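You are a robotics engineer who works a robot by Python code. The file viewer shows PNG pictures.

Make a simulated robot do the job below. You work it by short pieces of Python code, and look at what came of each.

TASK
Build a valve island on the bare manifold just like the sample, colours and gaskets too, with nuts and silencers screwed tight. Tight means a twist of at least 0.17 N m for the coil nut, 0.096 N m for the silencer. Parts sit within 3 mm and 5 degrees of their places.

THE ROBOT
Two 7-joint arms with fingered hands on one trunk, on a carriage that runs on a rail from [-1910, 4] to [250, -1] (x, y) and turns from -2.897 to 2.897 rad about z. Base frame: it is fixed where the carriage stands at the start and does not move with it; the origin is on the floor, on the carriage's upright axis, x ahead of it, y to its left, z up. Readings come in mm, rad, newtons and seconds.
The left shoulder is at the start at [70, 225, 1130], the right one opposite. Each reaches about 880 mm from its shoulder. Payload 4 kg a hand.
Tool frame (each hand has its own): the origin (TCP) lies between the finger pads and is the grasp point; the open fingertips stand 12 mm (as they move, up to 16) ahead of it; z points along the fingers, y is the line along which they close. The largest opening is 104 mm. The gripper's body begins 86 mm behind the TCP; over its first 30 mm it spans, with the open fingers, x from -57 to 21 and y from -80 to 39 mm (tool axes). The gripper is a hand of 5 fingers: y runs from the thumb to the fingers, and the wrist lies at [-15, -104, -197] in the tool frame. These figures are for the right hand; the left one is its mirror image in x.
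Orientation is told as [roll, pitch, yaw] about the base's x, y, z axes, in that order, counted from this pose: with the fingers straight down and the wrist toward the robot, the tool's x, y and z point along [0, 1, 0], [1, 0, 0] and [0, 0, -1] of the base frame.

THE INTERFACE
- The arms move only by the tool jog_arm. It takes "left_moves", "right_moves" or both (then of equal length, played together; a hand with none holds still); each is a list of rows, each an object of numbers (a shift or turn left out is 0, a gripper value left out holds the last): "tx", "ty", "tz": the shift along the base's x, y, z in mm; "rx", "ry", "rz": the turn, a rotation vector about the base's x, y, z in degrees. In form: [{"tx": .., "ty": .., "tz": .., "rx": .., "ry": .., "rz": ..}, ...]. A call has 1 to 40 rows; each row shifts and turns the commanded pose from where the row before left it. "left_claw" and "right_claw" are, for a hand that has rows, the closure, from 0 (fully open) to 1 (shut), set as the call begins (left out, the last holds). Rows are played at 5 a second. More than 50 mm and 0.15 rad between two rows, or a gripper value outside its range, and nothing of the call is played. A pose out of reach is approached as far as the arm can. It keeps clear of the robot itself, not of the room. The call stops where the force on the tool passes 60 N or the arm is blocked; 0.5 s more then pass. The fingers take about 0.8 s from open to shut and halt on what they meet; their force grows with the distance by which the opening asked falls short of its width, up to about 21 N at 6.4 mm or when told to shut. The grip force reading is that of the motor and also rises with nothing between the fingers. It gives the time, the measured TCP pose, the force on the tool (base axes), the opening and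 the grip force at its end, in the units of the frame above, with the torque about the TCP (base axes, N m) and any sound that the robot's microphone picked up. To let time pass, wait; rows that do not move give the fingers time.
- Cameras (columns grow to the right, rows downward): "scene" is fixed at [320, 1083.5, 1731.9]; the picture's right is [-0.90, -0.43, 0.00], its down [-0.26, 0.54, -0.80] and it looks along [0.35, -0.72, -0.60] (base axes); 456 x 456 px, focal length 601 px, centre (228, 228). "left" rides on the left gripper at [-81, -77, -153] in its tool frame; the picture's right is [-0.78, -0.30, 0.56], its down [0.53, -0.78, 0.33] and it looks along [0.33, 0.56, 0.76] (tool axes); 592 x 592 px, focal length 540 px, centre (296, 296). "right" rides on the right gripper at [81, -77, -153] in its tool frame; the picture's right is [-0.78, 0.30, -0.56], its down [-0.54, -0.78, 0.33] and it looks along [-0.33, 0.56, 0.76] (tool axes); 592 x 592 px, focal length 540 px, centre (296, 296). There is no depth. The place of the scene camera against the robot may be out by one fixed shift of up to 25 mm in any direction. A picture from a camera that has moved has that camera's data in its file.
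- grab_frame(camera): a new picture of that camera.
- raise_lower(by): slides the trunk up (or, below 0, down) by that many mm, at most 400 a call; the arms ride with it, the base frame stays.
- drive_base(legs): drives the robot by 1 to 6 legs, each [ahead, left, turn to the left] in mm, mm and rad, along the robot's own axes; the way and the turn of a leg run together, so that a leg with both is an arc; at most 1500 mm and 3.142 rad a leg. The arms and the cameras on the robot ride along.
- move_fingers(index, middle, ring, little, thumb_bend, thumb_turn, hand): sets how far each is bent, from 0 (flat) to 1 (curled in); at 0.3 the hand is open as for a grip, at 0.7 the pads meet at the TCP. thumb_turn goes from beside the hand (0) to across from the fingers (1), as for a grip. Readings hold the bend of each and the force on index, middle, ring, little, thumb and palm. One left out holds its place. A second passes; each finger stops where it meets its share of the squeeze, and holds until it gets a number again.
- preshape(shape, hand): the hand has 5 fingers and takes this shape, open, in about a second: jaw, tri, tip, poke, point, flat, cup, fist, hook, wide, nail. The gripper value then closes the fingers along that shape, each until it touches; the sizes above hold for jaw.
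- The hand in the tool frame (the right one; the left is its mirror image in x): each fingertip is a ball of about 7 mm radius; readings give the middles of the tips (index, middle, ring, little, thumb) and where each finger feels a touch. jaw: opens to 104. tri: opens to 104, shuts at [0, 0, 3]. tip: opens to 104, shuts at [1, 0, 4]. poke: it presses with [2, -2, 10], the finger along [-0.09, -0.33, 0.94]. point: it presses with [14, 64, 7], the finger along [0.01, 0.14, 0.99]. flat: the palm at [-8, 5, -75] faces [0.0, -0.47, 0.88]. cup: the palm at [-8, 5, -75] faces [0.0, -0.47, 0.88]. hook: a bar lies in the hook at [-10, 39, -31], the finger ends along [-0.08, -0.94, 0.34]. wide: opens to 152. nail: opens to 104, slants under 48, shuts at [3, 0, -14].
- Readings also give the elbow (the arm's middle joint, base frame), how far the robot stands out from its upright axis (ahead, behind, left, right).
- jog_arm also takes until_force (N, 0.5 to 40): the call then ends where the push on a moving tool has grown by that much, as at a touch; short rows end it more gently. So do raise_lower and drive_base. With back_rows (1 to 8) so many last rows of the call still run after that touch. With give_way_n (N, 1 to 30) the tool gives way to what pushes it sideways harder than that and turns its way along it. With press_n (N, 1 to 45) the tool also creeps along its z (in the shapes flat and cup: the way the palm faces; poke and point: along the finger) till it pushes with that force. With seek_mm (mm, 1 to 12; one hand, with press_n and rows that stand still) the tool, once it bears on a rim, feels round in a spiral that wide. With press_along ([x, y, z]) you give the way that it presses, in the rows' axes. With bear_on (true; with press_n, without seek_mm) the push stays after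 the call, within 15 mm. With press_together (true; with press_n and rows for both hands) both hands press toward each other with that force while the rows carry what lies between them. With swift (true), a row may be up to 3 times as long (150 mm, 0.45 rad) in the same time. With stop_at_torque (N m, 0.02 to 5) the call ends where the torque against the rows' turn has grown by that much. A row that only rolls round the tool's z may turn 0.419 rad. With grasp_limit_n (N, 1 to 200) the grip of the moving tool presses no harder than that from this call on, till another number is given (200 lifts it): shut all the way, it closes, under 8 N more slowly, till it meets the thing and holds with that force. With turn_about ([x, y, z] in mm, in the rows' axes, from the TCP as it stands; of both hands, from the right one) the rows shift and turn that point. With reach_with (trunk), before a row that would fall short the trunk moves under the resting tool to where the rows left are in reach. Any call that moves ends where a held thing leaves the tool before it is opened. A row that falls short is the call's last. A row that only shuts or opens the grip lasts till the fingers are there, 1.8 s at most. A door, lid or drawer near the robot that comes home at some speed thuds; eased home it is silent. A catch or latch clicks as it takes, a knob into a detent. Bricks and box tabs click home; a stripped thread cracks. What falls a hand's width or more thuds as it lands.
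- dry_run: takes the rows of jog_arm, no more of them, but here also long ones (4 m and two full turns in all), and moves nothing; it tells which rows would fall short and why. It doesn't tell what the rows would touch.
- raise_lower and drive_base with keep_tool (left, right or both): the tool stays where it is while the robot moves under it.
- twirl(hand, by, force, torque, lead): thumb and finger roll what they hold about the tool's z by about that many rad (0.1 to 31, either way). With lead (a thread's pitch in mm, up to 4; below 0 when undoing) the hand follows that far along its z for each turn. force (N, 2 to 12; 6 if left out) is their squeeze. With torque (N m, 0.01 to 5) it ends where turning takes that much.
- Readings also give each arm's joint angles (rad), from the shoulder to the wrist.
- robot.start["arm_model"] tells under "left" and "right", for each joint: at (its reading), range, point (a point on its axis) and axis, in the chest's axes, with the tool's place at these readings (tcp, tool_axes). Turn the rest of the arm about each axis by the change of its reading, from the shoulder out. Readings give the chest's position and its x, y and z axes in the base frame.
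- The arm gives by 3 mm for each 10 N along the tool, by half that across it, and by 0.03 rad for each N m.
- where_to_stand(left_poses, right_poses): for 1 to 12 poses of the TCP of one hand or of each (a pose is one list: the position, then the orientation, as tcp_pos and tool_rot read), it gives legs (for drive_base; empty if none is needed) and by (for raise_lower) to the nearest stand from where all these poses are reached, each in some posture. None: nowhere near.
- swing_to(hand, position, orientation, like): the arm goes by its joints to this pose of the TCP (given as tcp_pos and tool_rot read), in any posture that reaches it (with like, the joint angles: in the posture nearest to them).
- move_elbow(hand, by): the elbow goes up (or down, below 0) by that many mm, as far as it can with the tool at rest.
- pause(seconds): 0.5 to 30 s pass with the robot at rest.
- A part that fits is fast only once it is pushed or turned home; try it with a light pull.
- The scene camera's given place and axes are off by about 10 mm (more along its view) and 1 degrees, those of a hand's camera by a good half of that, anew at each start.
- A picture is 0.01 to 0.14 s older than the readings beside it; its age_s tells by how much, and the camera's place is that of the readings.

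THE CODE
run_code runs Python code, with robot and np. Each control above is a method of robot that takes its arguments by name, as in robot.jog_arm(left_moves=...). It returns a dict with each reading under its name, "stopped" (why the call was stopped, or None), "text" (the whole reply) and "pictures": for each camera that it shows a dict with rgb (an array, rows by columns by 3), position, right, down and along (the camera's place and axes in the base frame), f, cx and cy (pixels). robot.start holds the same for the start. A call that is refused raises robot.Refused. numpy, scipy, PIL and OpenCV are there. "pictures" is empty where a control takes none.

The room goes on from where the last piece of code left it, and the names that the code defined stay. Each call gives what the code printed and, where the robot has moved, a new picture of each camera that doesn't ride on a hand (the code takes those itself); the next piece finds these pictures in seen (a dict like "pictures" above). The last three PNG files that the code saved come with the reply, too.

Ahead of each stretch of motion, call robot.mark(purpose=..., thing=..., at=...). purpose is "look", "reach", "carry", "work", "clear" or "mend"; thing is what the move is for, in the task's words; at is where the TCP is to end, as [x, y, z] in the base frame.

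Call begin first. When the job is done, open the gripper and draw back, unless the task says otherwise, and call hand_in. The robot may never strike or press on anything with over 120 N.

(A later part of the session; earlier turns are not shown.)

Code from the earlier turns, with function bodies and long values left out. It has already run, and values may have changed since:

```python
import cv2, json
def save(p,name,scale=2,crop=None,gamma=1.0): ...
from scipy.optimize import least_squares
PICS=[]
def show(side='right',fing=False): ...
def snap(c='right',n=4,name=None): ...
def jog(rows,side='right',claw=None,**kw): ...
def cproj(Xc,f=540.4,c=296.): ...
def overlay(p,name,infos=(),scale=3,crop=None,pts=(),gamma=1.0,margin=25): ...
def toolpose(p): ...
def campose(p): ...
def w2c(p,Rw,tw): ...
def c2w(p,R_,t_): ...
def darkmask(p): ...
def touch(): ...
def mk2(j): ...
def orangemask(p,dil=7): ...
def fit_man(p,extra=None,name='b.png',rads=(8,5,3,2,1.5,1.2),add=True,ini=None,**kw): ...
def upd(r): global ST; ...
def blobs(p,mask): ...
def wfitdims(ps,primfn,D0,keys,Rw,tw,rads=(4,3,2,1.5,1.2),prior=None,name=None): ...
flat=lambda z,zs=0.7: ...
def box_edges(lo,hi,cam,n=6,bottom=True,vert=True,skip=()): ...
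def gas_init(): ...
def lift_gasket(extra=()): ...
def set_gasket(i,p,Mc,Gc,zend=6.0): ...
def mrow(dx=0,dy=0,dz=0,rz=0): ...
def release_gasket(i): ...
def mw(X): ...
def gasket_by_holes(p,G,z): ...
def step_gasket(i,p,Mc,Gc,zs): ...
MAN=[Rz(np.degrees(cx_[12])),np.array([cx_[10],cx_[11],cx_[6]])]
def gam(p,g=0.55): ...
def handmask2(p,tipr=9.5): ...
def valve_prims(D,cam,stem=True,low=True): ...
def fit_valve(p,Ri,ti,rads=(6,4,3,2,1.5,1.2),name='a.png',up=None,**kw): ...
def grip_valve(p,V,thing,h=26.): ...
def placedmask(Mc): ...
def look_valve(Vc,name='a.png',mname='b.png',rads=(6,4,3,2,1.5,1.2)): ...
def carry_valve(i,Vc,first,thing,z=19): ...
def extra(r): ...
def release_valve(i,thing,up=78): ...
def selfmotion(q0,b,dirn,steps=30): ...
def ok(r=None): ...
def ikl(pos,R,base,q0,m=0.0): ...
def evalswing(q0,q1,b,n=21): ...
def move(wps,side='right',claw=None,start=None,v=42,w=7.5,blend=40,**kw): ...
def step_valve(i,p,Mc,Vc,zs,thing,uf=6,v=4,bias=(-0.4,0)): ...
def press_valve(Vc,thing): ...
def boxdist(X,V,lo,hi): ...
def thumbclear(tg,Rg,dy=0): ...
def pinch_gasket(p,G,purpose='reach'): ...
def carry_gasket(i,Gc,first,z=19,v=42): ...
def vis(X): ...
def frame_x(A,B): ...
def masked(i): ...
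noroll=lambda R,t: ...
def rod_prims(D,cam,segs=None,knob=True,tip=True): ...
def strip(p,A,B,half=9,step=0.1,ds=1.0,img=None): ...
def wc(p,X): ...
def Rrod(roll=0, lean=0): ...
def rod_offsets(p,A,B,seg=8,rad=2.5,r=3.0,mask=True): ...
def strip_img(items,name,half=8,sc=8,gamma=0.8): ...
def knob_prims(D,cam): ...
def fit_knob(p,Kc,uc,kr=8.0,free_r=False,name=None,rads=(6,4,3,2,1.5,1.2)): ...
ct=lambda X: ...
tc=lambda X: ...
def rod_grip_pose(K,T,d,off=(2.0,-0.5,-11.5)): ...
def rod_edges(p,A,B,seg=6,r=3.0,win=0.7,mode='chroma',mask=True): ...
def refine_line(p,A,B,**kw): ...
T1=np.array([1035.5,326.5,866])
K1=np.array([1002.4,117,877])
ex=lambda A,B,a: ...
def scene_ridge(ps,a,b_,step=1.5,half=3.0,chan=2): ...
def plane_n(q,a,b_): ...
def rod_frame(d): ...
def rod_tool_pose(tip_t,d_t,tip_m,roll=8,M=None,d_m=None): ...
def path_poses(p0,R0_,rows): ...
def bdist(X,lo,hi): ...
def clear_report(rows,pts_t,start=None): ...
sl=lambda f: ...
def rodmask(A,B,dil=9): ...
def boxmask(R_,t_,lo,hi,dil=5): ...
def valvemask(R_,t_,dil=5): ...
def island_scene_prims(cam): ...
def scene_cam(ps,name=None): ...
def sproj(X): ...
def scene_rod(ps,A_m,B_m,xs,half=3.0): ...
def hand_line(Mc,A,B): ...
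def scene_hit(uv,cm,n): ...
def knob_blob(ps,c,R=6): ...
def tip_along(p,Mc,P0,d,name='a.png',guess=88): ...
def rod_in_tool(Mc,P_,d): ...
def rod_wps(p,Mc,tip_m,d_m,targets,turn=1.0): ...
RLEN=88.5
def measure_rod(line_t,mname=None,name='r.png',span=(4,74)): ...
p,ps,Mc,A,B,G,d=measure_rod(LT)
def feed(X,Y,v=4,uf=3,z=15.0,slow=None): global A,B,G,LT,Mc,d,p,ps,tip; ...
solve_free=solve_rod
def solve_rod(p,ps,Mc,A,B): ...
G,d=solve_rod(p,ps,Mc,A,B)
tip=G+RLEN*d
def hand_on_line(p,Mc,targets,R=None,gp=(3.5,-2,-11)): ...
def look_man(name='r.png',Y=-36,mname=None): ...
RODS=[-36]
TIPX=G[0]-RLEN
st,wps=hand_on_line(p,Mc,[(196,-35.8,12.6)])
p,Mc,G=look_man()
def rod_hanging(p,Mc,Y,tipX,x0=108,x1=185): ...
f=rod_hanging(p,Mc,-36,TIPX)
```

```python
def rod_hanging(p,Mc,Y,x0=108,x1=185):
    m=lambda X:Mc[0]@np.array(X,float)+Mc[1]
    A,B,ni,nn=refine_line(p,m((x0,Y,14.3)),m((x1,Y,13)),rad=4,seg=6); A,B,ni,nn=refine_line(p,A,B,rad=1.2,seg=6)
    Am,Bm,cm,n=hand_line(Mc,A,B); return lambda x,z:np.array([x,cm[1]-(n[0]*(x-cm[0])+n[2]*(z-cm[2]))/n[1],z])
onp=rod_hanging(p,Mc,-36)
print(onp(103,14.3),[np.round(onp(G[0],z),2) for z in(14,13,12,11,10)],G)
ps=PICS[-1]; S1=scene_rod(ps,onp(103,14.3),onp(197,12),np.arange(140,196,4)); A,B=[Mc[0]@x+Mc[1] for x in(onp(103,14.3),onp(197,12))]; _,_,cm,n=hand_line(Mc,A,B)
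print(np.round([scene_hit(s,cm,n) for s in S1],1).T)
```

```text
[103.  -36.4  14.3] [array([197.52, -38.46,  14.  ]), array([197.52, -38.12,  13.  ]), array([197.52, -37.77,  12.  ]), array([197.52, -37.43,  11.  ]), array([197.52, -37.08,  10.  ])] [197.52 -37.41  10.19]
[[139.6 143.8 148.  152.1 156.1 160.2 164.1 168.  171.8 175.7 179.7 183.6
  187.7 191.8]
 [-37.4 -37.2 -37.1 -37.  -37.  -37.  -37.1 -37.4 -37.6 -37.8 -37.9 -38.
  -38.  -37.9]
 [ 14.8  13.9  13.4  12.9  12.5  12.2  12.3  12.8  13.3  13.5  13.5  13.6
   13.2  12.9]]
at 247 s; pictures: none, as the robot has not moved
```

```python
r=jog([mrow(0,-0.3,1.5)]); r=jog([{}]*2,claw=1.0,grasp_limit_n=12); show(fing=True); touch()
p,Mc,G=look_man(name=None); GRIPD=G[0]-TIPX; print(GRIPD)
def feed2(tipX,Y,v=4,uf=3,z=14.6,name='r.png'):
    global p,Mc,G,TIPX
    X=tipX+GRIPD; st,wps=hand_on_line(p,Mc,[(G[0]+(X-G[0])*0.2,Y,z),(X,Y,z)])
    robot.mark(purpose='work',thing='tie rod',at=[float(v) for v in wps[-1][0]])
    r=move(wps,start=st,v=v,blend=v*0.8,until_force=uf); p,Mc,G=look_man(name=name); TIPX=G[0]-GRIPD; print('tip X',TIPX); touch()
feed2(7.5,-36)
onp=rod_hanging(p,Mc,-36,x0=106,x1=G[0]-14); print(onp(100,14.6),onp(G[0],G[2]+0.5),onp(4,14.6))
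```

```text
t=249.0 stop=None pos=[1053.9, -336.4, 892.8] rpy=[-4.01, 7.16, 65.78] F=[1.4, -1.0, 0.0] T=[0.06, 0.05, -0.01] w=0.0 gf=11.2
  tips=[[3.9, 5.0, -13.7], [-8.1, -3.9, -53.9], [-24.8, -5.8, -60.8], [-36.0, -7.0, -67.2], [2.4, -11.0, -15.6]] ff=[7.8, 0.0, 0.0, 0.1, 7.3, 0.1] bend=[0.76, 0.98, 0.99, 1.0, 0.5, 1.0] q=[0.354, 1.264, 0.396, 0.511, 1.276, -1.524, -1.473] elbow=[722.2, -300.5, 1092.3]
  touch [[1.2, -0.1, -9.1], None, None, None, [1.1, -4.9, -10.5]]
  view 99 n 62 / 538 med 0.108 inl 0.89
 manifold pos=[877.38, -233.59, 891.06] yaw=-20.03 up=[-0.07, 0.03] [0.02 0.12 0.25] [0.1  0.09 0.05]
 pinch point in manifold [196.8  -37.03  12.41]
167.2560627488117
t=250.8 stop=None pos=[1031.7, -328.9, 894.7] rpy=[-4.07, 7.16, 65.66] F=[0.3, 0.5, -0.1] T=[0.02, -0.03, -0.08] w=0.0 gf=11.9
   q [-0.002, 1.196, 0.721, 0.787, 1.283, -1.562, -1.337] elbow [695.8, -320.6, 1061.0] miss [-1.65 -0.46 -0.29]
  view 100 n 78 / 538 med 0.178 inl 0.87
 manifold pos=[876.92, -233.45, 890.53] yaw=-20.06 up=[0.1, -0.17] [0.03 0.08 0.16] [0.09 0.07 0.04]
 pinch point in manifold [173.49 -36.09  15.16]
tip X 6.235471169596167
  touch [[3.6, 0.4, -9.8], None, None, None, [1.0, -4.9, -9.0]]
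[100.   -36.72  14.6 ] [173.49 -37.58  15.66] [  4.   -36.03  14.6 ]
at 251 s; pictures: scene, r.png
```

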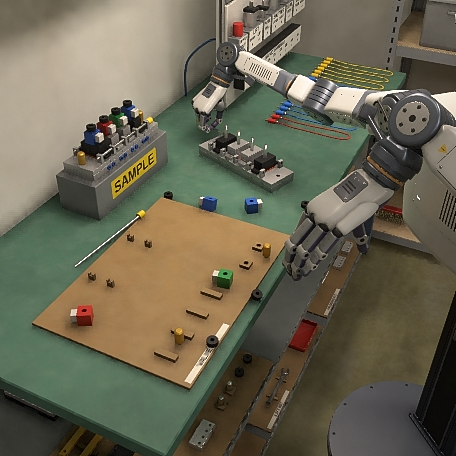

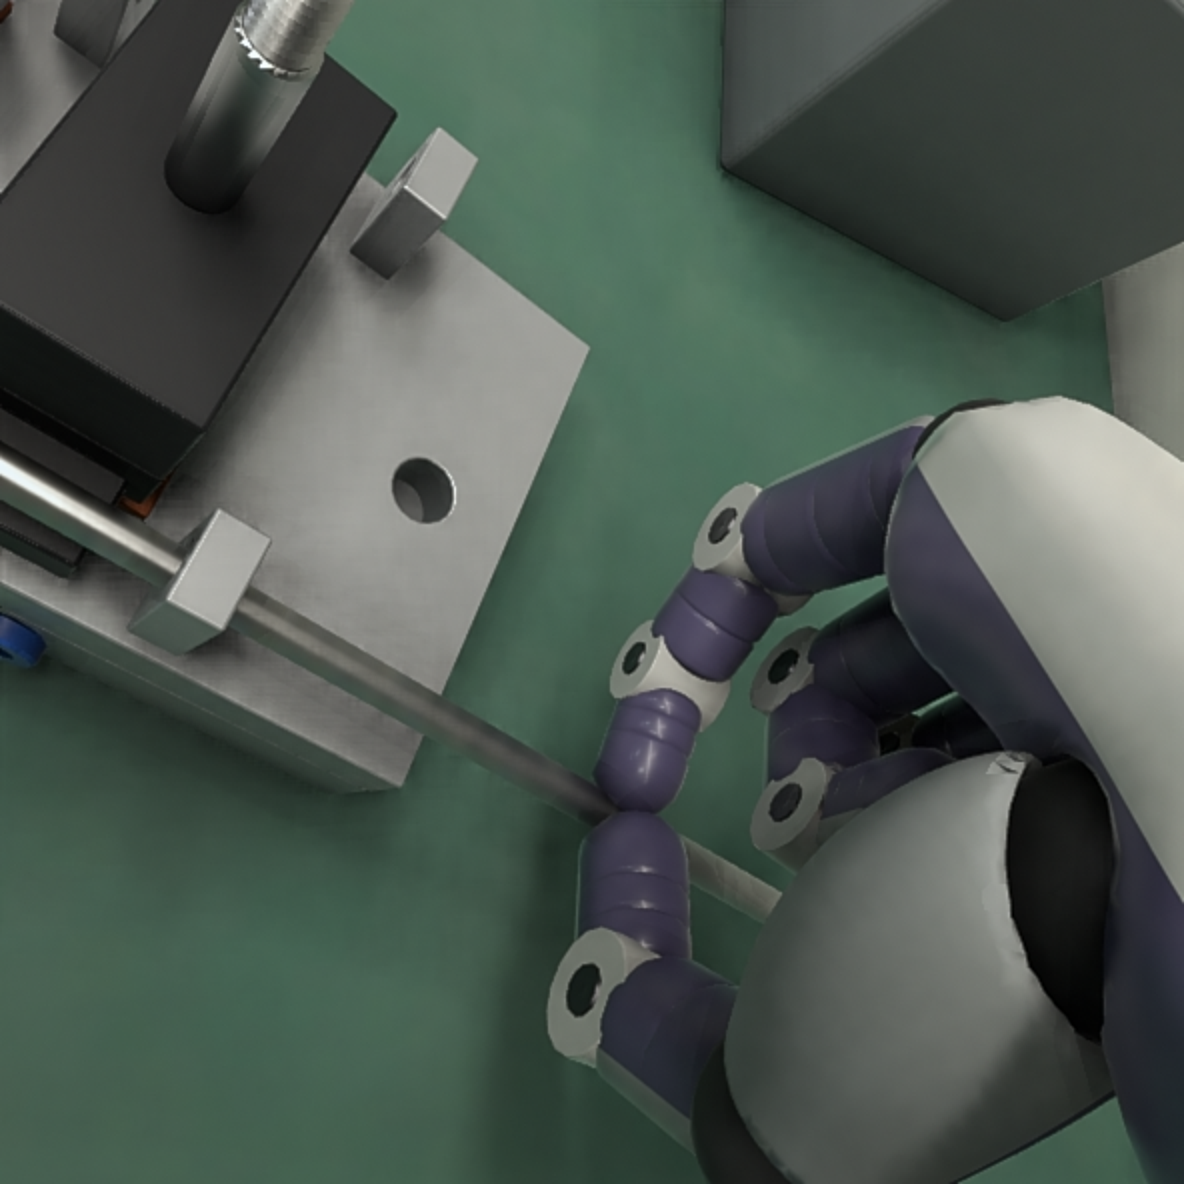

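```python
def feed_rows(x0,x1,dy,dz,slow_at,vs=1.5,vf=4.8,lead=4.0,trail=3.5):
    """rows that move from tip X x0 to x1 along -X, slow where the tip meets a lug; dy,dz made up in the first rows"""
    rows=[];x=x0;v=1.0
    while x>x1+1e-6:
        lim=min([vf]+[vs+0.45*max(0,x-vs-(s+lead)) for s in slow_at if x>s-trail]); v=min(lim,v+1.5,x-x1); rows.append(v); x-=v
    k=min(3,len(rows)); return [mrow(-v,dy/k if i<k else 0,dz/k if i<k else 0) for i,v in enumerate(rows)]
rows=feed_rows(TIPX,-50.5,0.8,0.3,[4,-46],lead=2.5); print(len(rows))
robot.mark(purpose='work',thing='tie rod',at=[float(v) for v in mw((120,-36,4))])
r=jog(rows,until_force=3); show(); extra(r); p,Mc,G=look_man(); TIPX=G[0]-GRIPD; print('tip X',TIPX); touch()
```

```text
20
t=255.0 stop=None pos=[978.9, -308.5, 894.4] rpy=[-4.01, 7.16, 65.78] F=[0.7, -0.6, 0.7] T=[0.01, 0.04, 0.01] w=0.0 gf=11.5
  >> []
  view 101 n 67 / 522 med 0.254 inl 0.93
 manifold pos=[877.75, -233.59, 890.93] yaw=-20.10 up=[0.01, -0.11] [0.04 0.06 0.12] [0.08 0.06 0.04]
 pinch point in manifold [116.92 -35.06  15.04]
tip X -50.33842472936024
  touch [[1.3, 0.0, -7.9], None, None, None, [0.4, -4.9, -9.4]]
at 255 s; pictures: scene, r.png
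```

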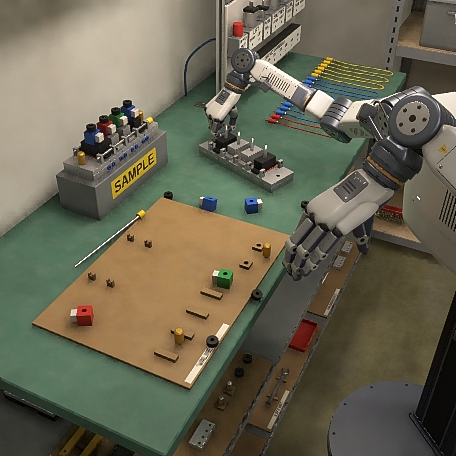

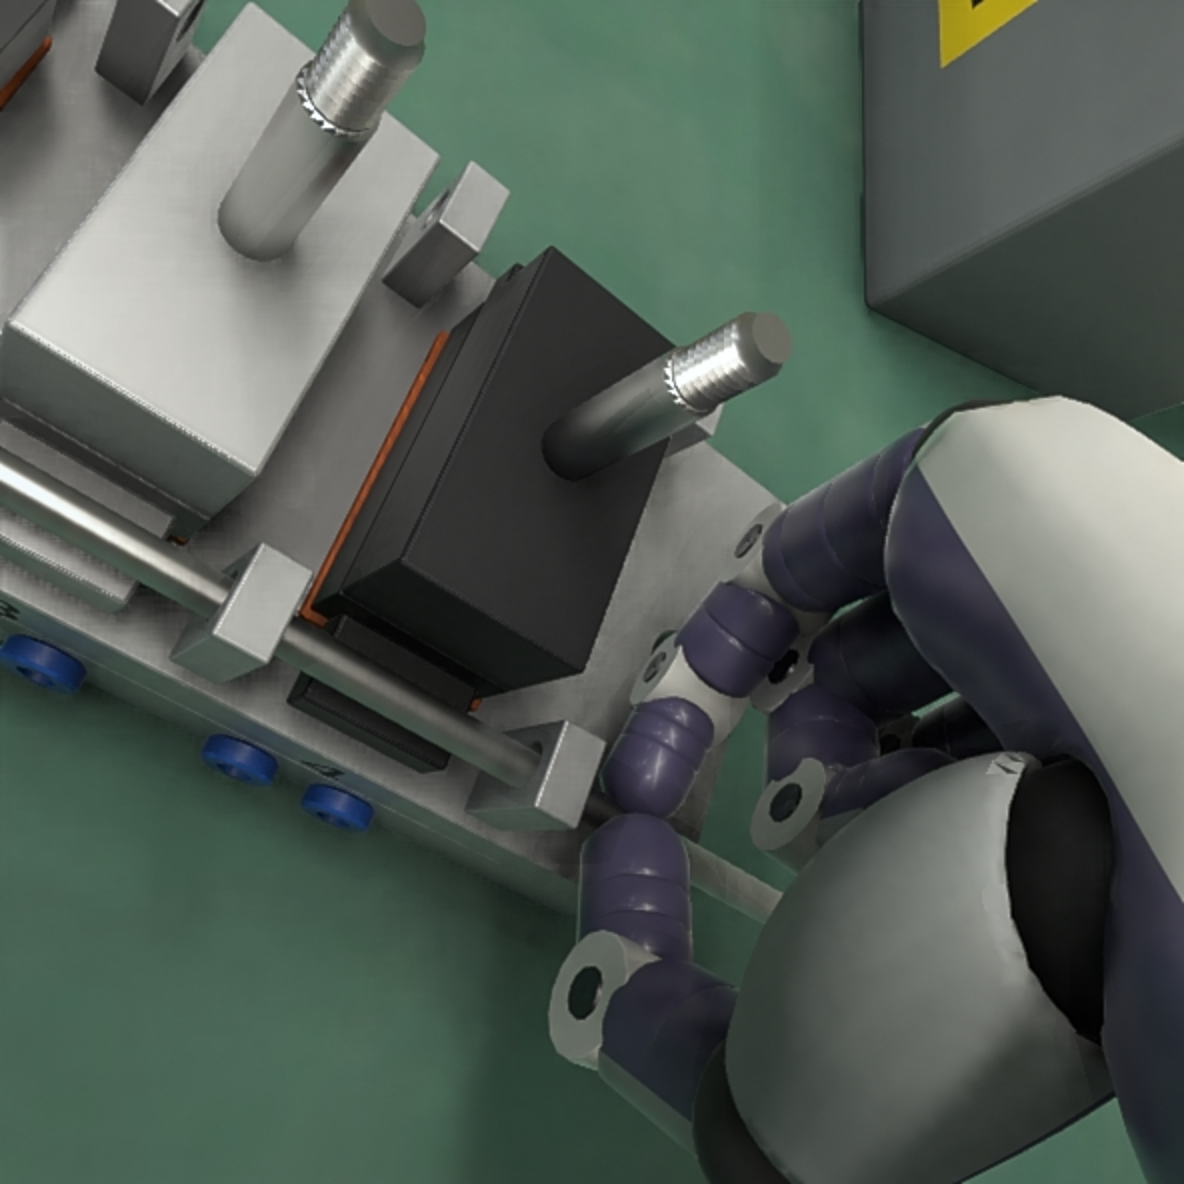

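```python
st,wps=hand_on_line(p,Mc,[(174,-36,14.6)],gp=(3.0,-1.0,-13))
robot.mark(purpose='reach',thing='tie rod',at=[float(v) for v in wps[-1][0]])
r=jog([{}],claw=0.70); show()
r=move(wps,start=st,v=20,blend=12)
p,Mc,G=look_man()
Kc,sd,inf=fit_knob(p,Mc[0]@[163,-36,14.5]+Mc[1],-Mc[0][:,0],name='a.png',rads=(8,6,4,3,2,1.5)); print(Mc[0].T@(Kc-Mc[1]),ct(Kc))
```

```text
t=256.6 stop=None pos=[978.9, -308.5, 894.4] rpy=[-4.01, 7.16, 65.78] F=[0.7, 0.0, 0.7] T=[-0.03, 0.0, 0.01] w=32.2 gf=0.2
t=257.8 stop=None pos=[1031.0, -327.3, 892.8] rpy=[-3.9, 7.1, 65.78] F=[0.1, 0.8, -0.6] T=[-0.02, 0.03, 0.01] w=32.2 gf=0.0
   q [-0.028, 1.197, 0.723, 0.792, 1.307, -1.553, -1.335] elbow [690.6, -324.5, 1063.1] miss [-1.09  2.07  0.28]
  view 102 n 80 / 538 med 0.243 inl 0.84
 manifold pos=[877.68, -233.22, 890.82] yaw=-20.10 up=[0.09, -0.11] [0.04 0.09 0.18] [0.1  0.07 0.05]
 pinch point in manifold [171.89 -36.66  13.46]
[167.9  -34.82   7.01] [ 8.03  0.34 -5.09]
at 258 s; pictures: scene, r.png, a.png
```

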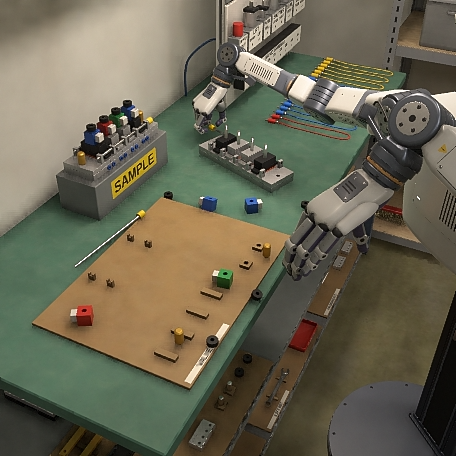

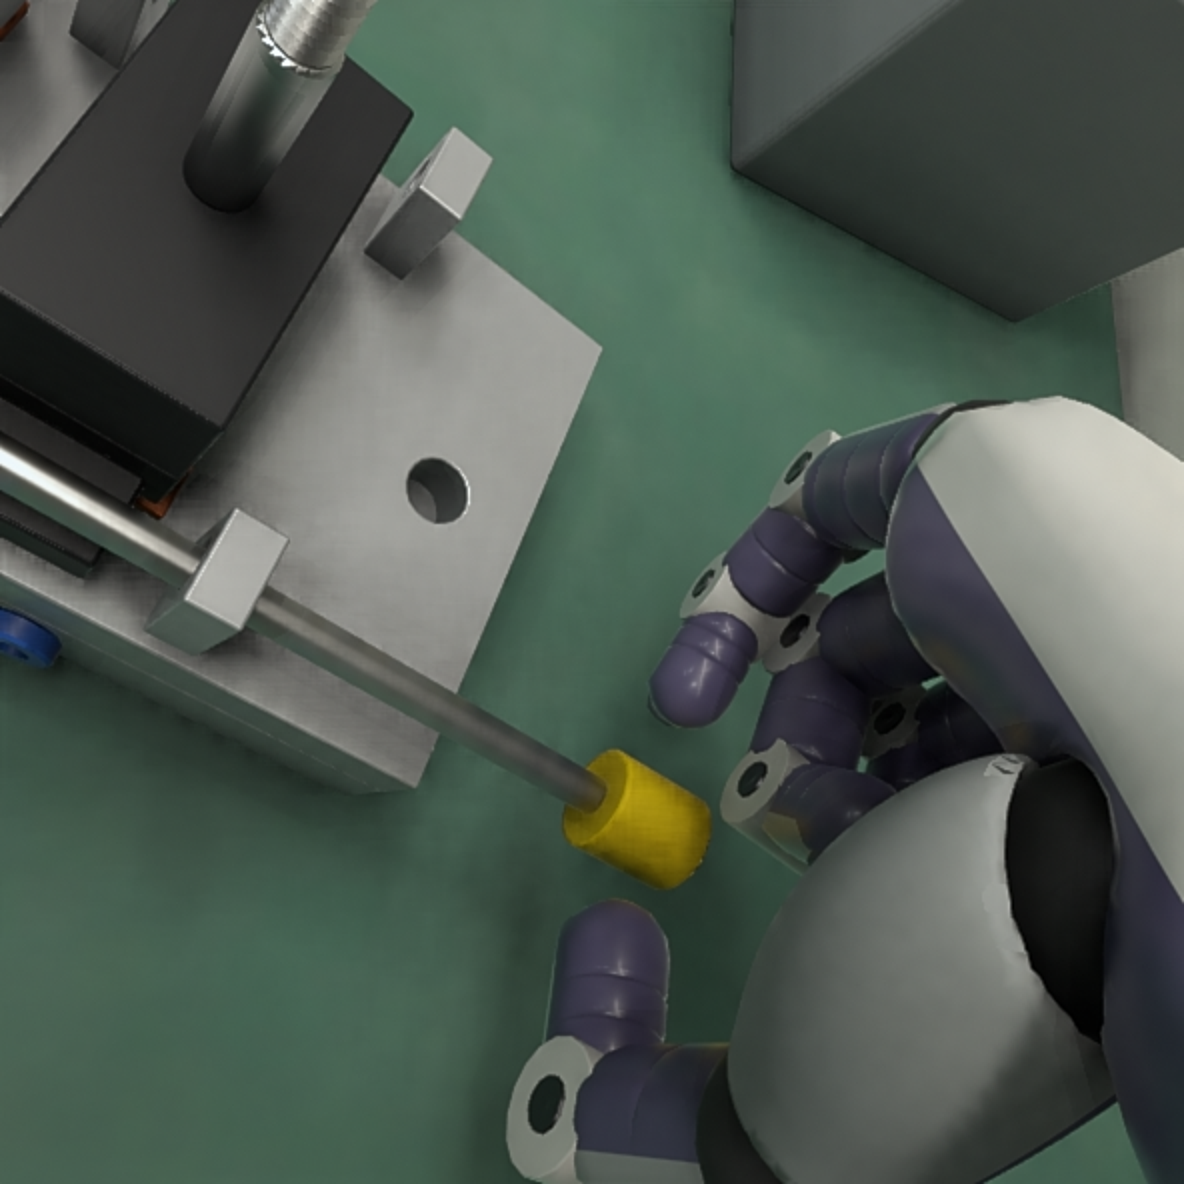

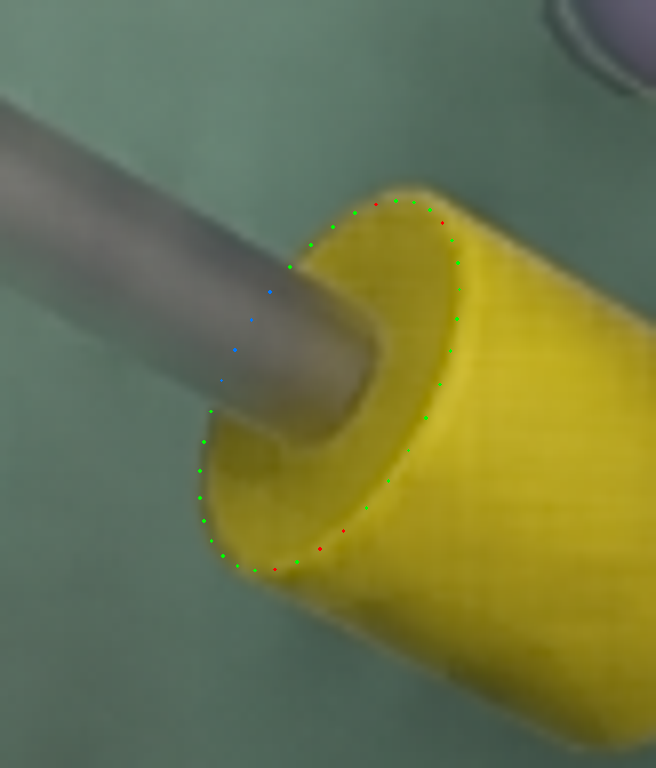

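```python
r=jog([{}]*2,claw=1.0,grasp_limit_n=8); show(fing=True); touch()
rows=feed_rows(-50,-110.5,0,0,[-96,-106],lead=3,trail=5); print(len(rows))
robot.mark(purpose='work',thing='tie rod',at=[float(v) for v in mw((116,-36,2))])
r=jog(rows,until_force=3); show(); extra(r); p,Mc,G=look_man(); touch(); save(p,'a.png',6,crop=(230,330,400,500),gamma=0.8)
```

```text
t=260.2 stop=None pos=[1029.9, -329.7, 894.2] rpy=[-4.01, 7.16, 65.89] F=[0.4, 2.0, 2.8] T=[0.0, 0.04, 0.06] w=9.5 gf=8.2
  tips=[[3.9, 11.0, -12.7], [-8.0, -3.0, -57.2], [-24.9, -7.1, -62.7], [-35.8, -7.6, -68.9], [1.9, -14.9, -14.7]] ff=[10.0, 0.0, 0.0, 0.0, 8.8, 0.0] bend=[0.74, 0.99, 1.0, 1.0, 0.5, 1.0] q=[-0.03, 1.197, 0.726, 0.796, 1.306, -1.555, -1.333] elbow=[690.6, -324.5, 1063.1]
  touch [[-0.4, 6.2, -7.4], None, None, None, [0.1, -9.3, -9.7]]
23
t=261.5 stop=stopped in row 4 (right hand): the force on the tool changed by as much as was asked; the commanded pose now lies on the row's line, as far along as the tool got pos=[1025.7, -326.9, 894.1] rpy=[-4.01, 7.16, 65.89] F=[-0.5, 1.9, 1.5] T=[-0.05, 0.01, 0.04] w=9.6 gf=7.9
  >> ["stopped in row 4 (right hand): the force on the tool changed by as much as was asked; the commanded pose now lies on the row's line, as far along as the tool got"]
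  view 103 n 80 / 522 med 0.158 inl 0.85
 manifold pos=[878.45, -234.22, 891.57] yaw=-20.09 up=[0.08, -0.03] [0.03 0.08 0.18] [0.1  0.07 0.05]
 pinch point in manifold [165.44 -36.37  14.27]
  touch [[-0.3, 5.6, -8.3], None, None, None, [0.0, -8.7, -10.0]]
at 261 s; pictures: scene, r.png, a.png
```

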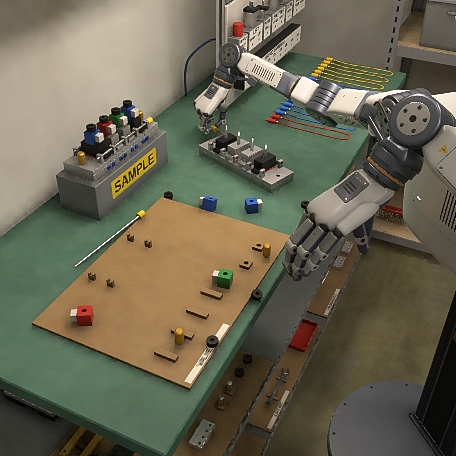

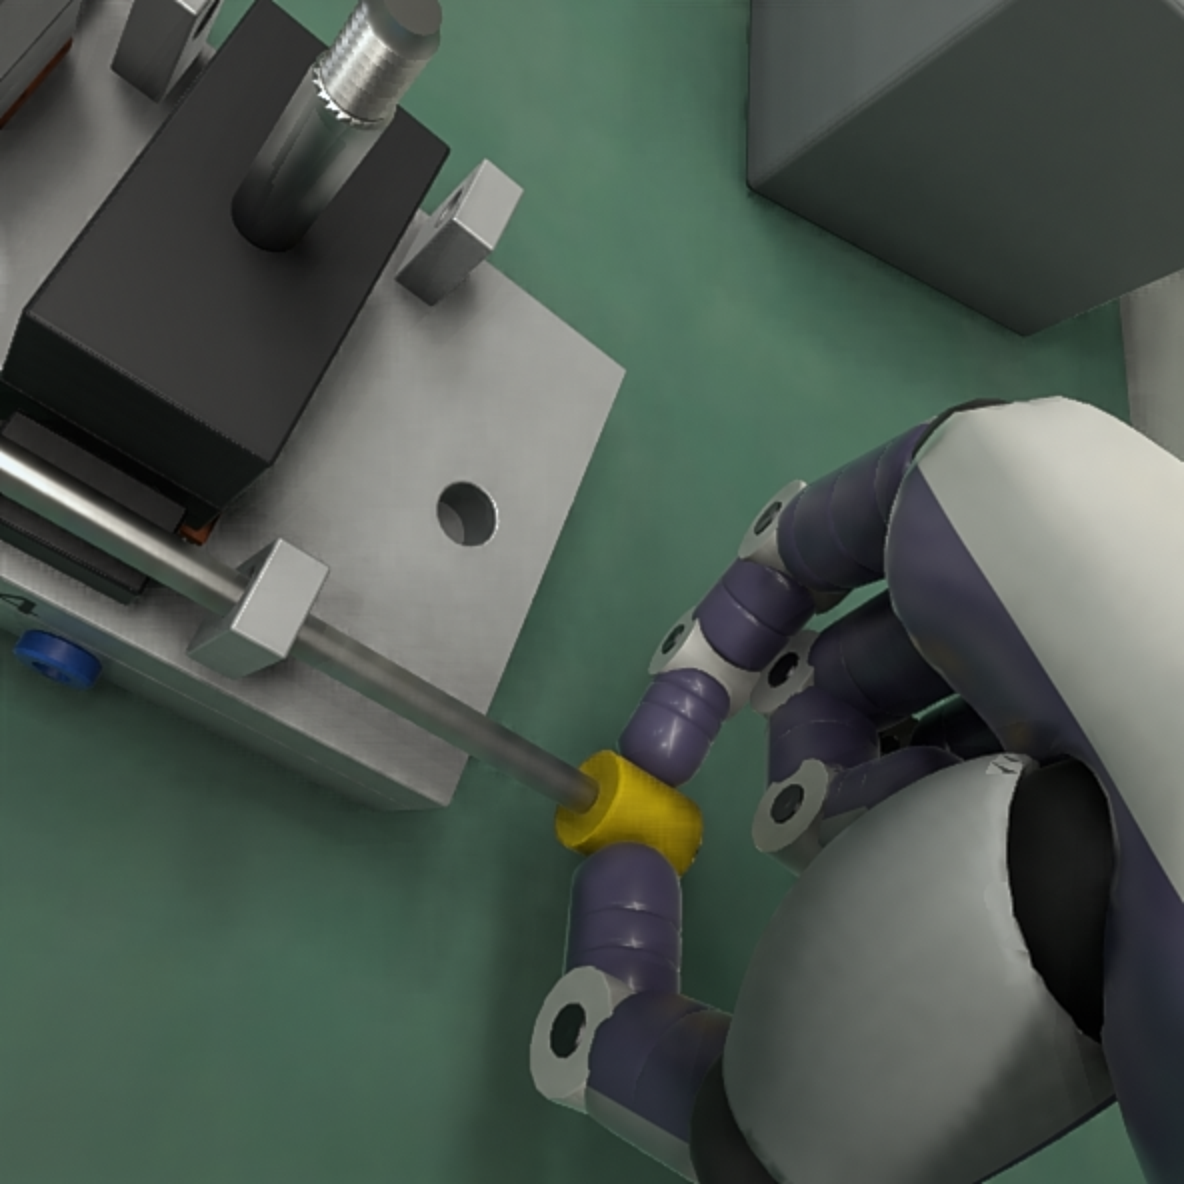

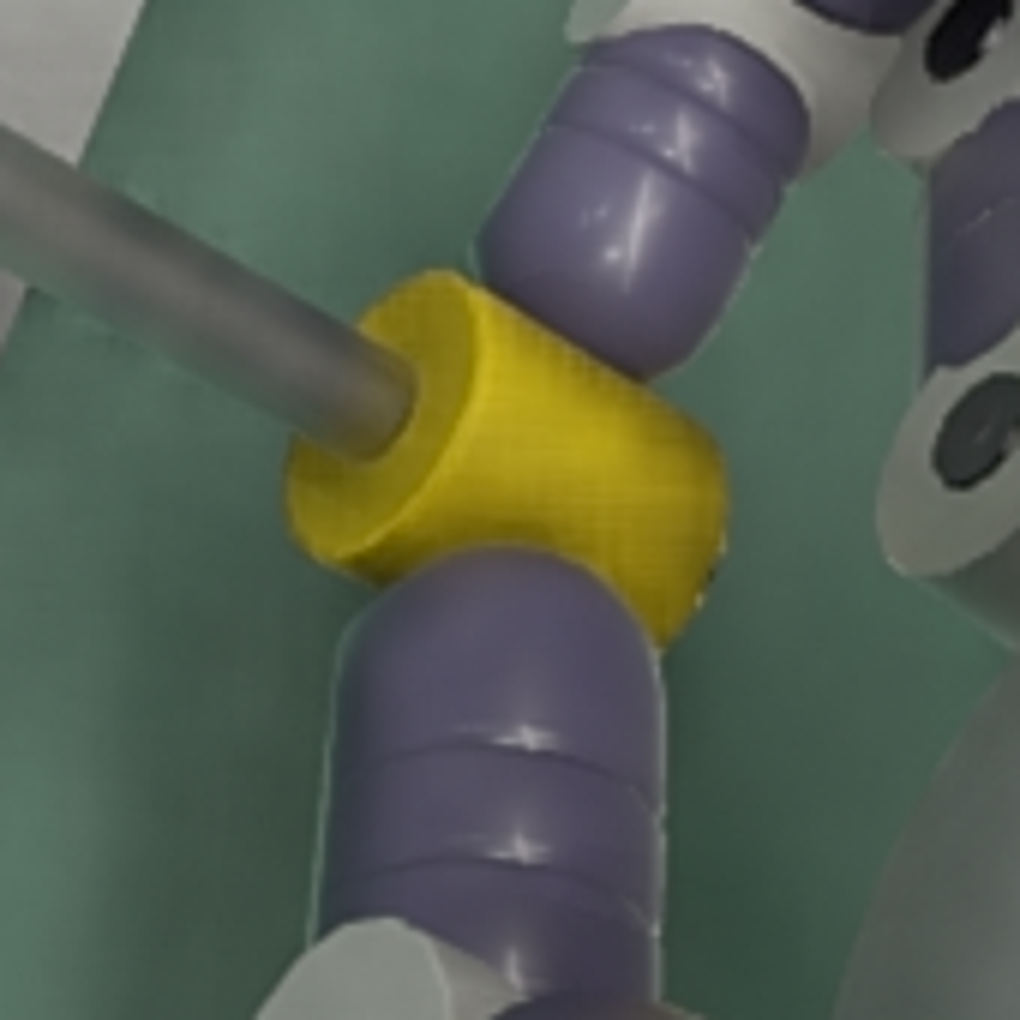

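```python
def knob_X(p,Mc,Y,guess):
    Kc,sd,inf=fit_knob(p,Mc[0]@[guess,Y,14.5]+Mc[1],-Mc[0][:,0],kr=7.7,rads=(6,4,3,2,1.5)); K=Mc[0].T@(Kc-Mc[1]); cm=-Mc[0].T@Mc[1]
    return cm+(K-cm)*(14.5-cm[2])/(K[2]-cm[2])
K=knob_X(p,Mc,-36,156); print(K)
rows=feed_rows(K[0]-213,103.0-213,1.0,0.7,[-96,-106],lead=3,trail=5); print(len(rows))
r=jog(rows,until_force=4); show(); extra(r); p,Mc,G=look_man(); touch(); save(p,'a.png',6,crop=(230,330,400,500),gamma=0.8)
```

```text
[156.19 -37.42  14.5 ]
21
t=266.1 stop=None pos=[977.3, -309.7, 894.9] rpy=[-4.13, 7.28, 65.66] F=[1.4, 0.3, 2.8] T=[0.03, 0.02, -0.03] w=10.4 gf=8.2
  >> []
  view 104 n 49 / 522 med 0.191 inl 0.88
 manifold pos=[877.51, -234.95, 892.11] yaw=-20.09 up=[0.05, 0.04] [0.04 0.06 0.13] [0.1  0.09 0.04]
 pinch point in manifold [114.55 -35.88  14.2 ]
  touch [[0.5, 6.4, -9.1], None, None, None, [0.2, -9.0, -10.6]]
at 266 s; pictures: scene, r.png, a.png
```

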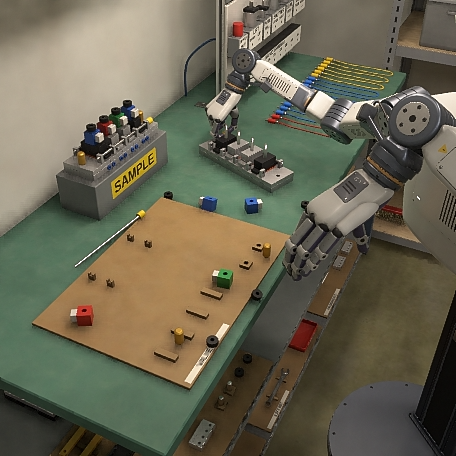

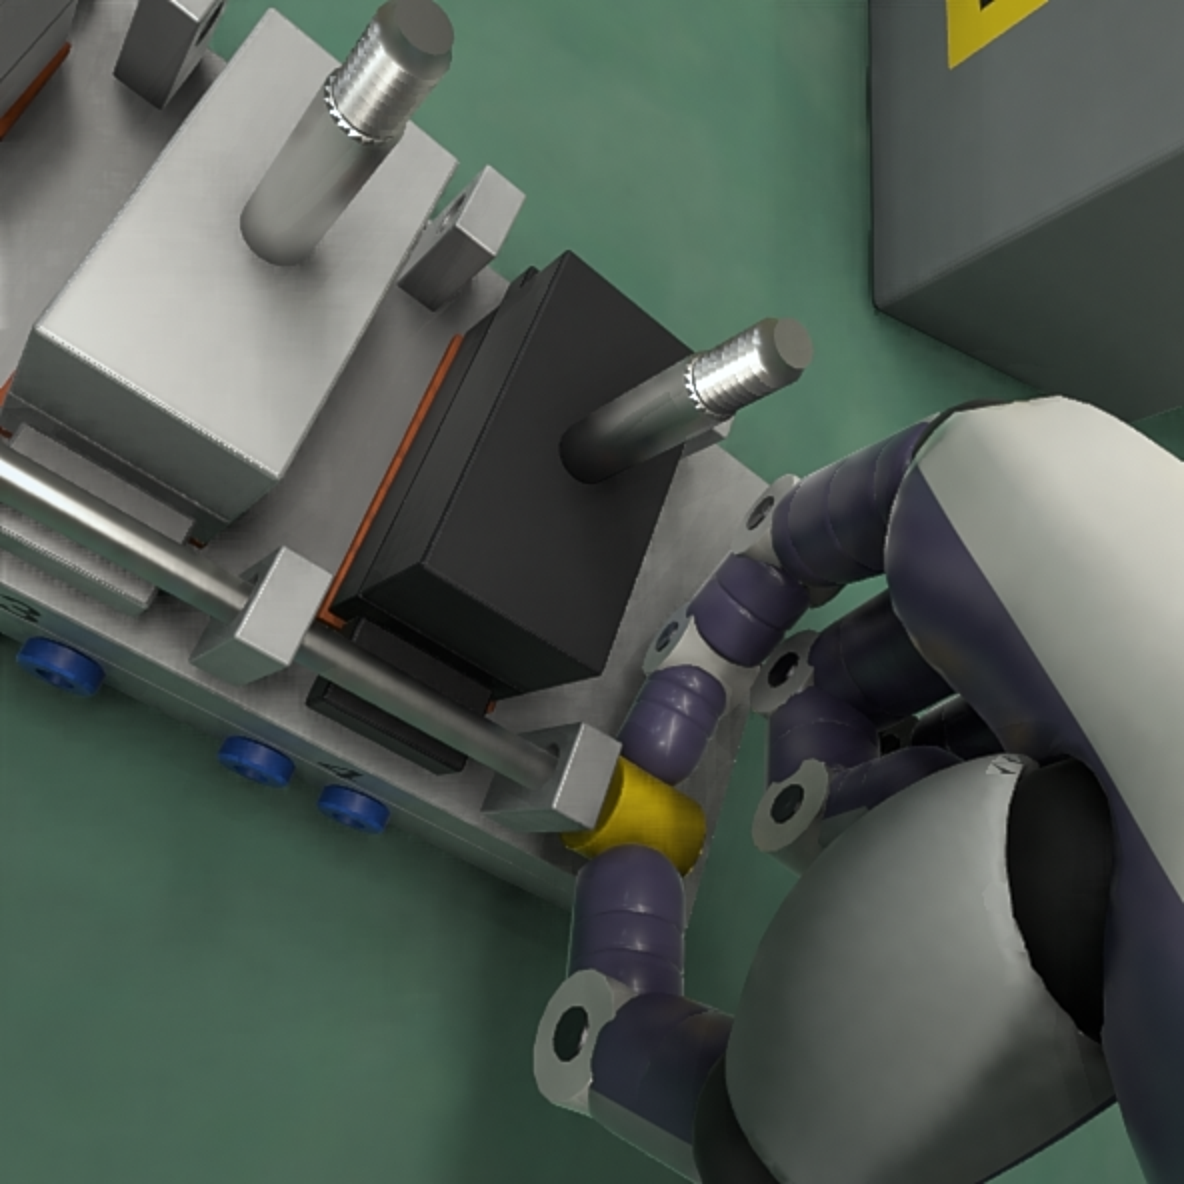

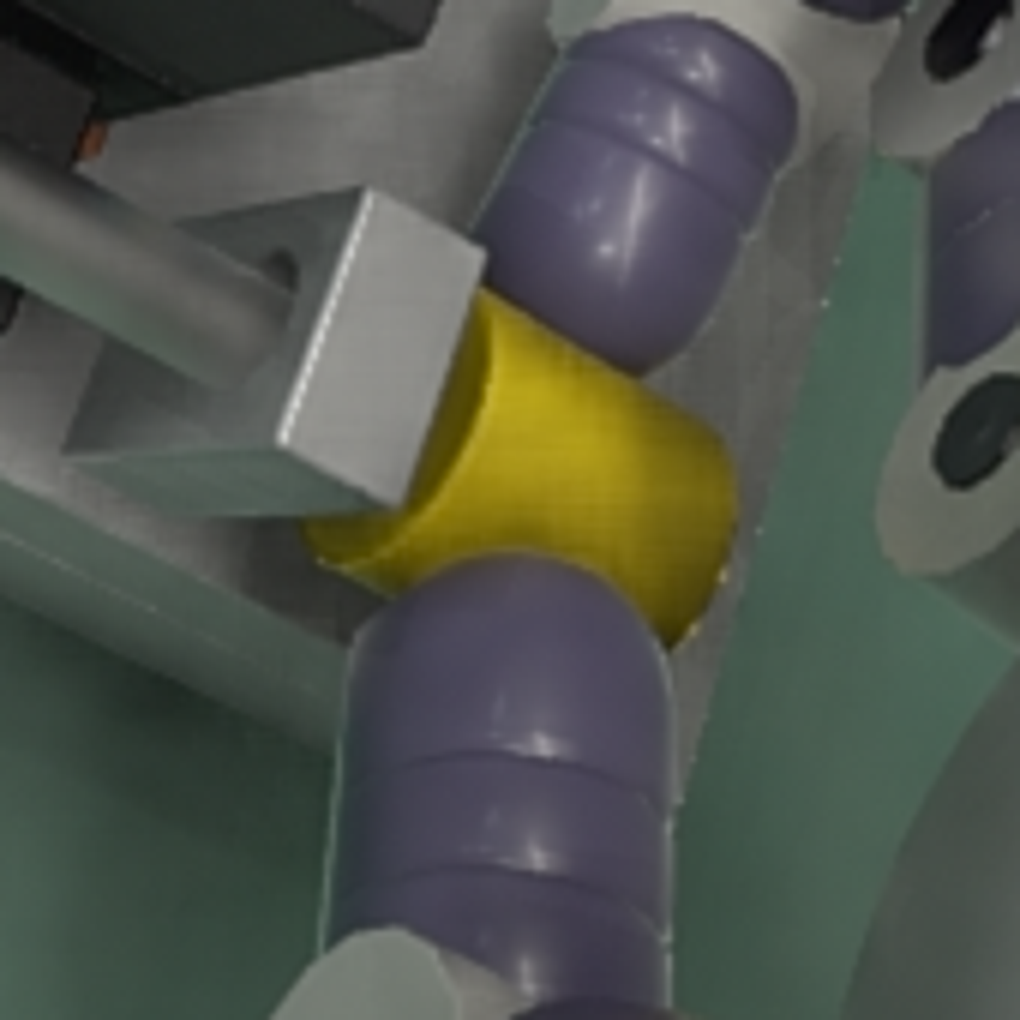

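```python
r=jog([mrow(-0.8,0,0.15)]*6,until_force=3); show(); extra(r); p,Mc,G=look_man(name=None); touch()
def knob_overlay(p,Mc,Y,X=103.9,name='a.png'):
    t=np.radians(np.arange(0,360,15)); P_=np.stack([X+0*t,Y+7.9*np.cos(t),14.5+7.9*np.sin(t)],1); uv=cproj(P_@Mc[0].T+Mc[1]); c=uv.mean(0).astype(int)
    overlay(p,name,[dict(uv=uv,ok=np.ones(len(uv),bool),e=np.ones(len(uv)))],crop=(c[0]-60,c[1]-55,c[0]+70,c[1]+55),scale=8,gamma=0.8)
knob_overlay(p,Mc,-36)
```

```text
t=268.1 stop=stopped in row 6 (right hand): the force on the tool changed by as much as was asked; the commanded pose now lies on the row's line, as far along as the tool got pos=[974.8, -307.4, 894.3] rpy=[-4.01, 7.16, 65.78] F=[0.5, 0.6, 0.8] T=[0.02, 0.02, -0.04] w=10.3 gf=7.6
  >> ["stopped in row 6 (right hand): the force on the tool changed by as much as was asked; the commanded pose now lies on the row's line, as far along as the tool got"]
  view 105 n 53 / 538 med 0.186 inl 0.87
 manifold pos=[878.0, -234.06, 891.3] yaw=-20.12 up=[0.03, -0.01] [0.03 0.06 0.13] [0.11 0.08 0.04]
 pinch point in manifold [111.88 -35.8   14.59]
  touch [[0.7, 6.7, -9.2], None, None, None, [0.0, -9.6, -9.8]]
at 268 s; pictures: scene, a.png
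```

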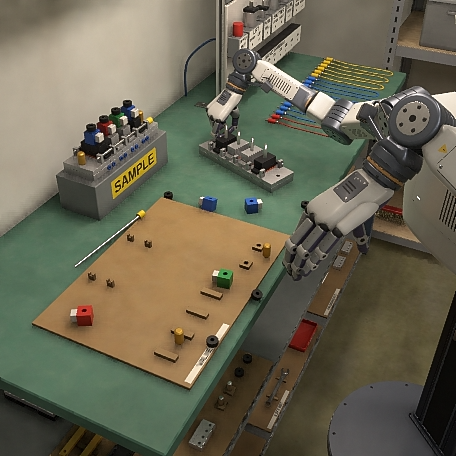

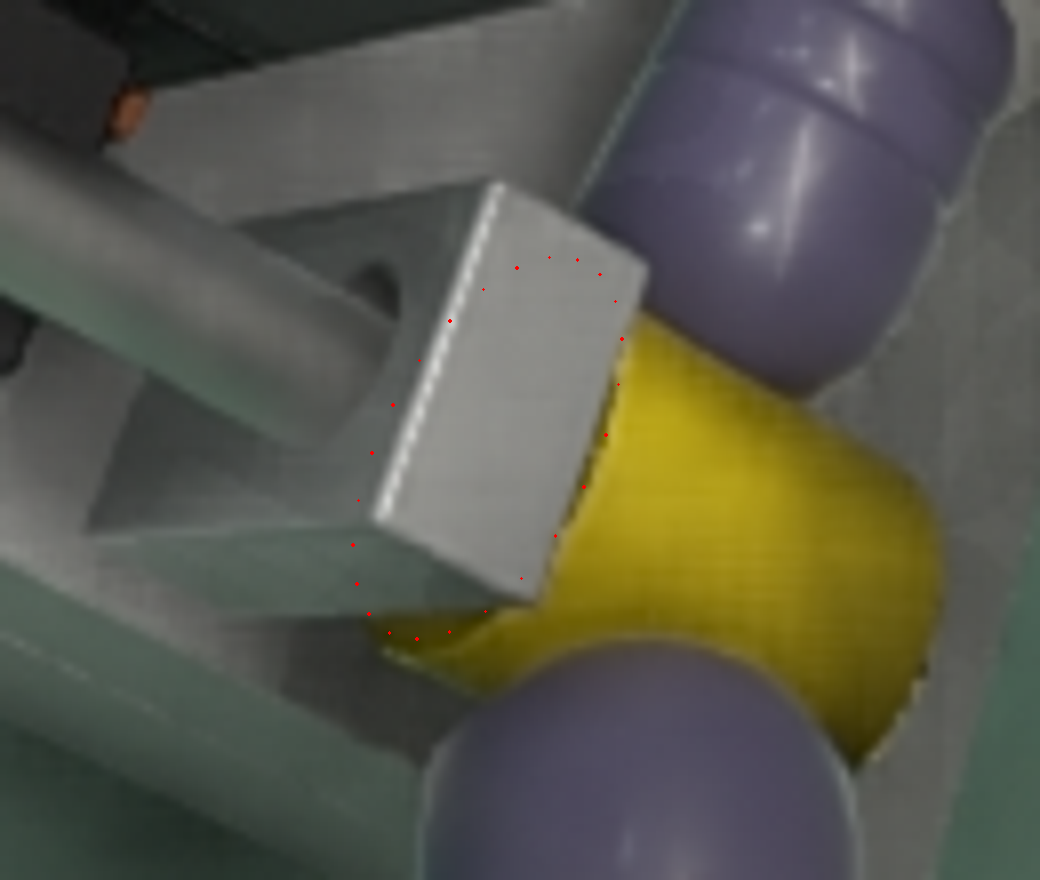

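```python
u1=(T1-K1)/np.linalg.norm(T1-K1); obs=[]
for i,(a,b_) in {70:(5,95),76:(5,75),77:(5,70),78:(5,60),80:(5,55),81:(5,70),83:(5,70),62:(130,208),63:(150,208),74:(200,208)}.items():
    q=PICS[i]
    try:
        A,B,ni,nn=refine_line(q,wc(q,T1-a*u1),wc(q,T1-b_*u1),rad=4,seg=6,mask=False)
    except Exception as e: print(i,'-'); continue
    Rc_,pc=campose(q); n=Rc_@np.cross(A,B); n/=np.linalg.norm(n); print(i,ni,nn,np.round(n,2),[round(float(n@(T1-s*u1-pc)),2) for s in(a,b_)])
    if ni>=0.7*nn: obs+=[(n,pc,a),(n,pc,b_)]
def f(x):
    T=T1+[x[0],0,x[1]];K=K1+[x[2],0,x[3]];u=(T-K)/np.linalg.norm(T-K)
    return np.r_[[n@(T-s*u-pc)/0.6 for n,pc,s in obs],(T[2]-865.9)/0.4,(K[2]-876.3)/0.8]
s=least_squares(f,np.zeros(4)); print(s.x,np.round(s.fun,1))
T1n=T1+[s.x[0],0,s.x[1]];K1n=K1+[s.x[2],0,s.x[3]]; u1=(T1n-K1n)/np.linalg.norm(T1n-K1n); print(T1n,K1n)
strip_img([(q,wc(q,T1n+10*u1),wc(q,T1n-60*u1)) for q in (PICS[70],PICS[77],PICS[81])],'a.png',half=6,sc=14)
```

```text
70 14 15 [-0.79  0.1  -0.6 ] [-0.76, -0.94]
76 11 11 [-0.83  0.1  -0.55] [0.57, 0.48]
77 9 10 [-0.74  0.09 -0.66] [-1.23, -1.42]
78 8 9 [-0.68  0.07 -0.73] [-1.47, -1.24]
80 8 8 [-0.71  0.07 -0.7 ] [-0.87, -0.69]
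81 8 10 [-0.64  0.06 -0.77] [-1.33, -0.95]
83 9 10 [-0.71  0.07 -0.7 ] [-0.56, -0.38]
62 10 13 [-0.67  0.06 -0.74] [-0.29, -0.15]
63 6 6 [-0.61  0.04 -0.79] [-3.93, -2.83]
74 -
[-0.47 -0.43 -0.63 -1.66] [-0.2  0.1  2.   2.3 -1.  -0.8 -1.3 -0.5 -0.4  0.3 -1.1  0.   0.2  1.
  1.6  2.5 -4.3 -1.9 -0.8 -1.2]
[1035.03  326.5   865.57] [1001.77  117.    875.34]
at 268 s; pictures: a.png
```

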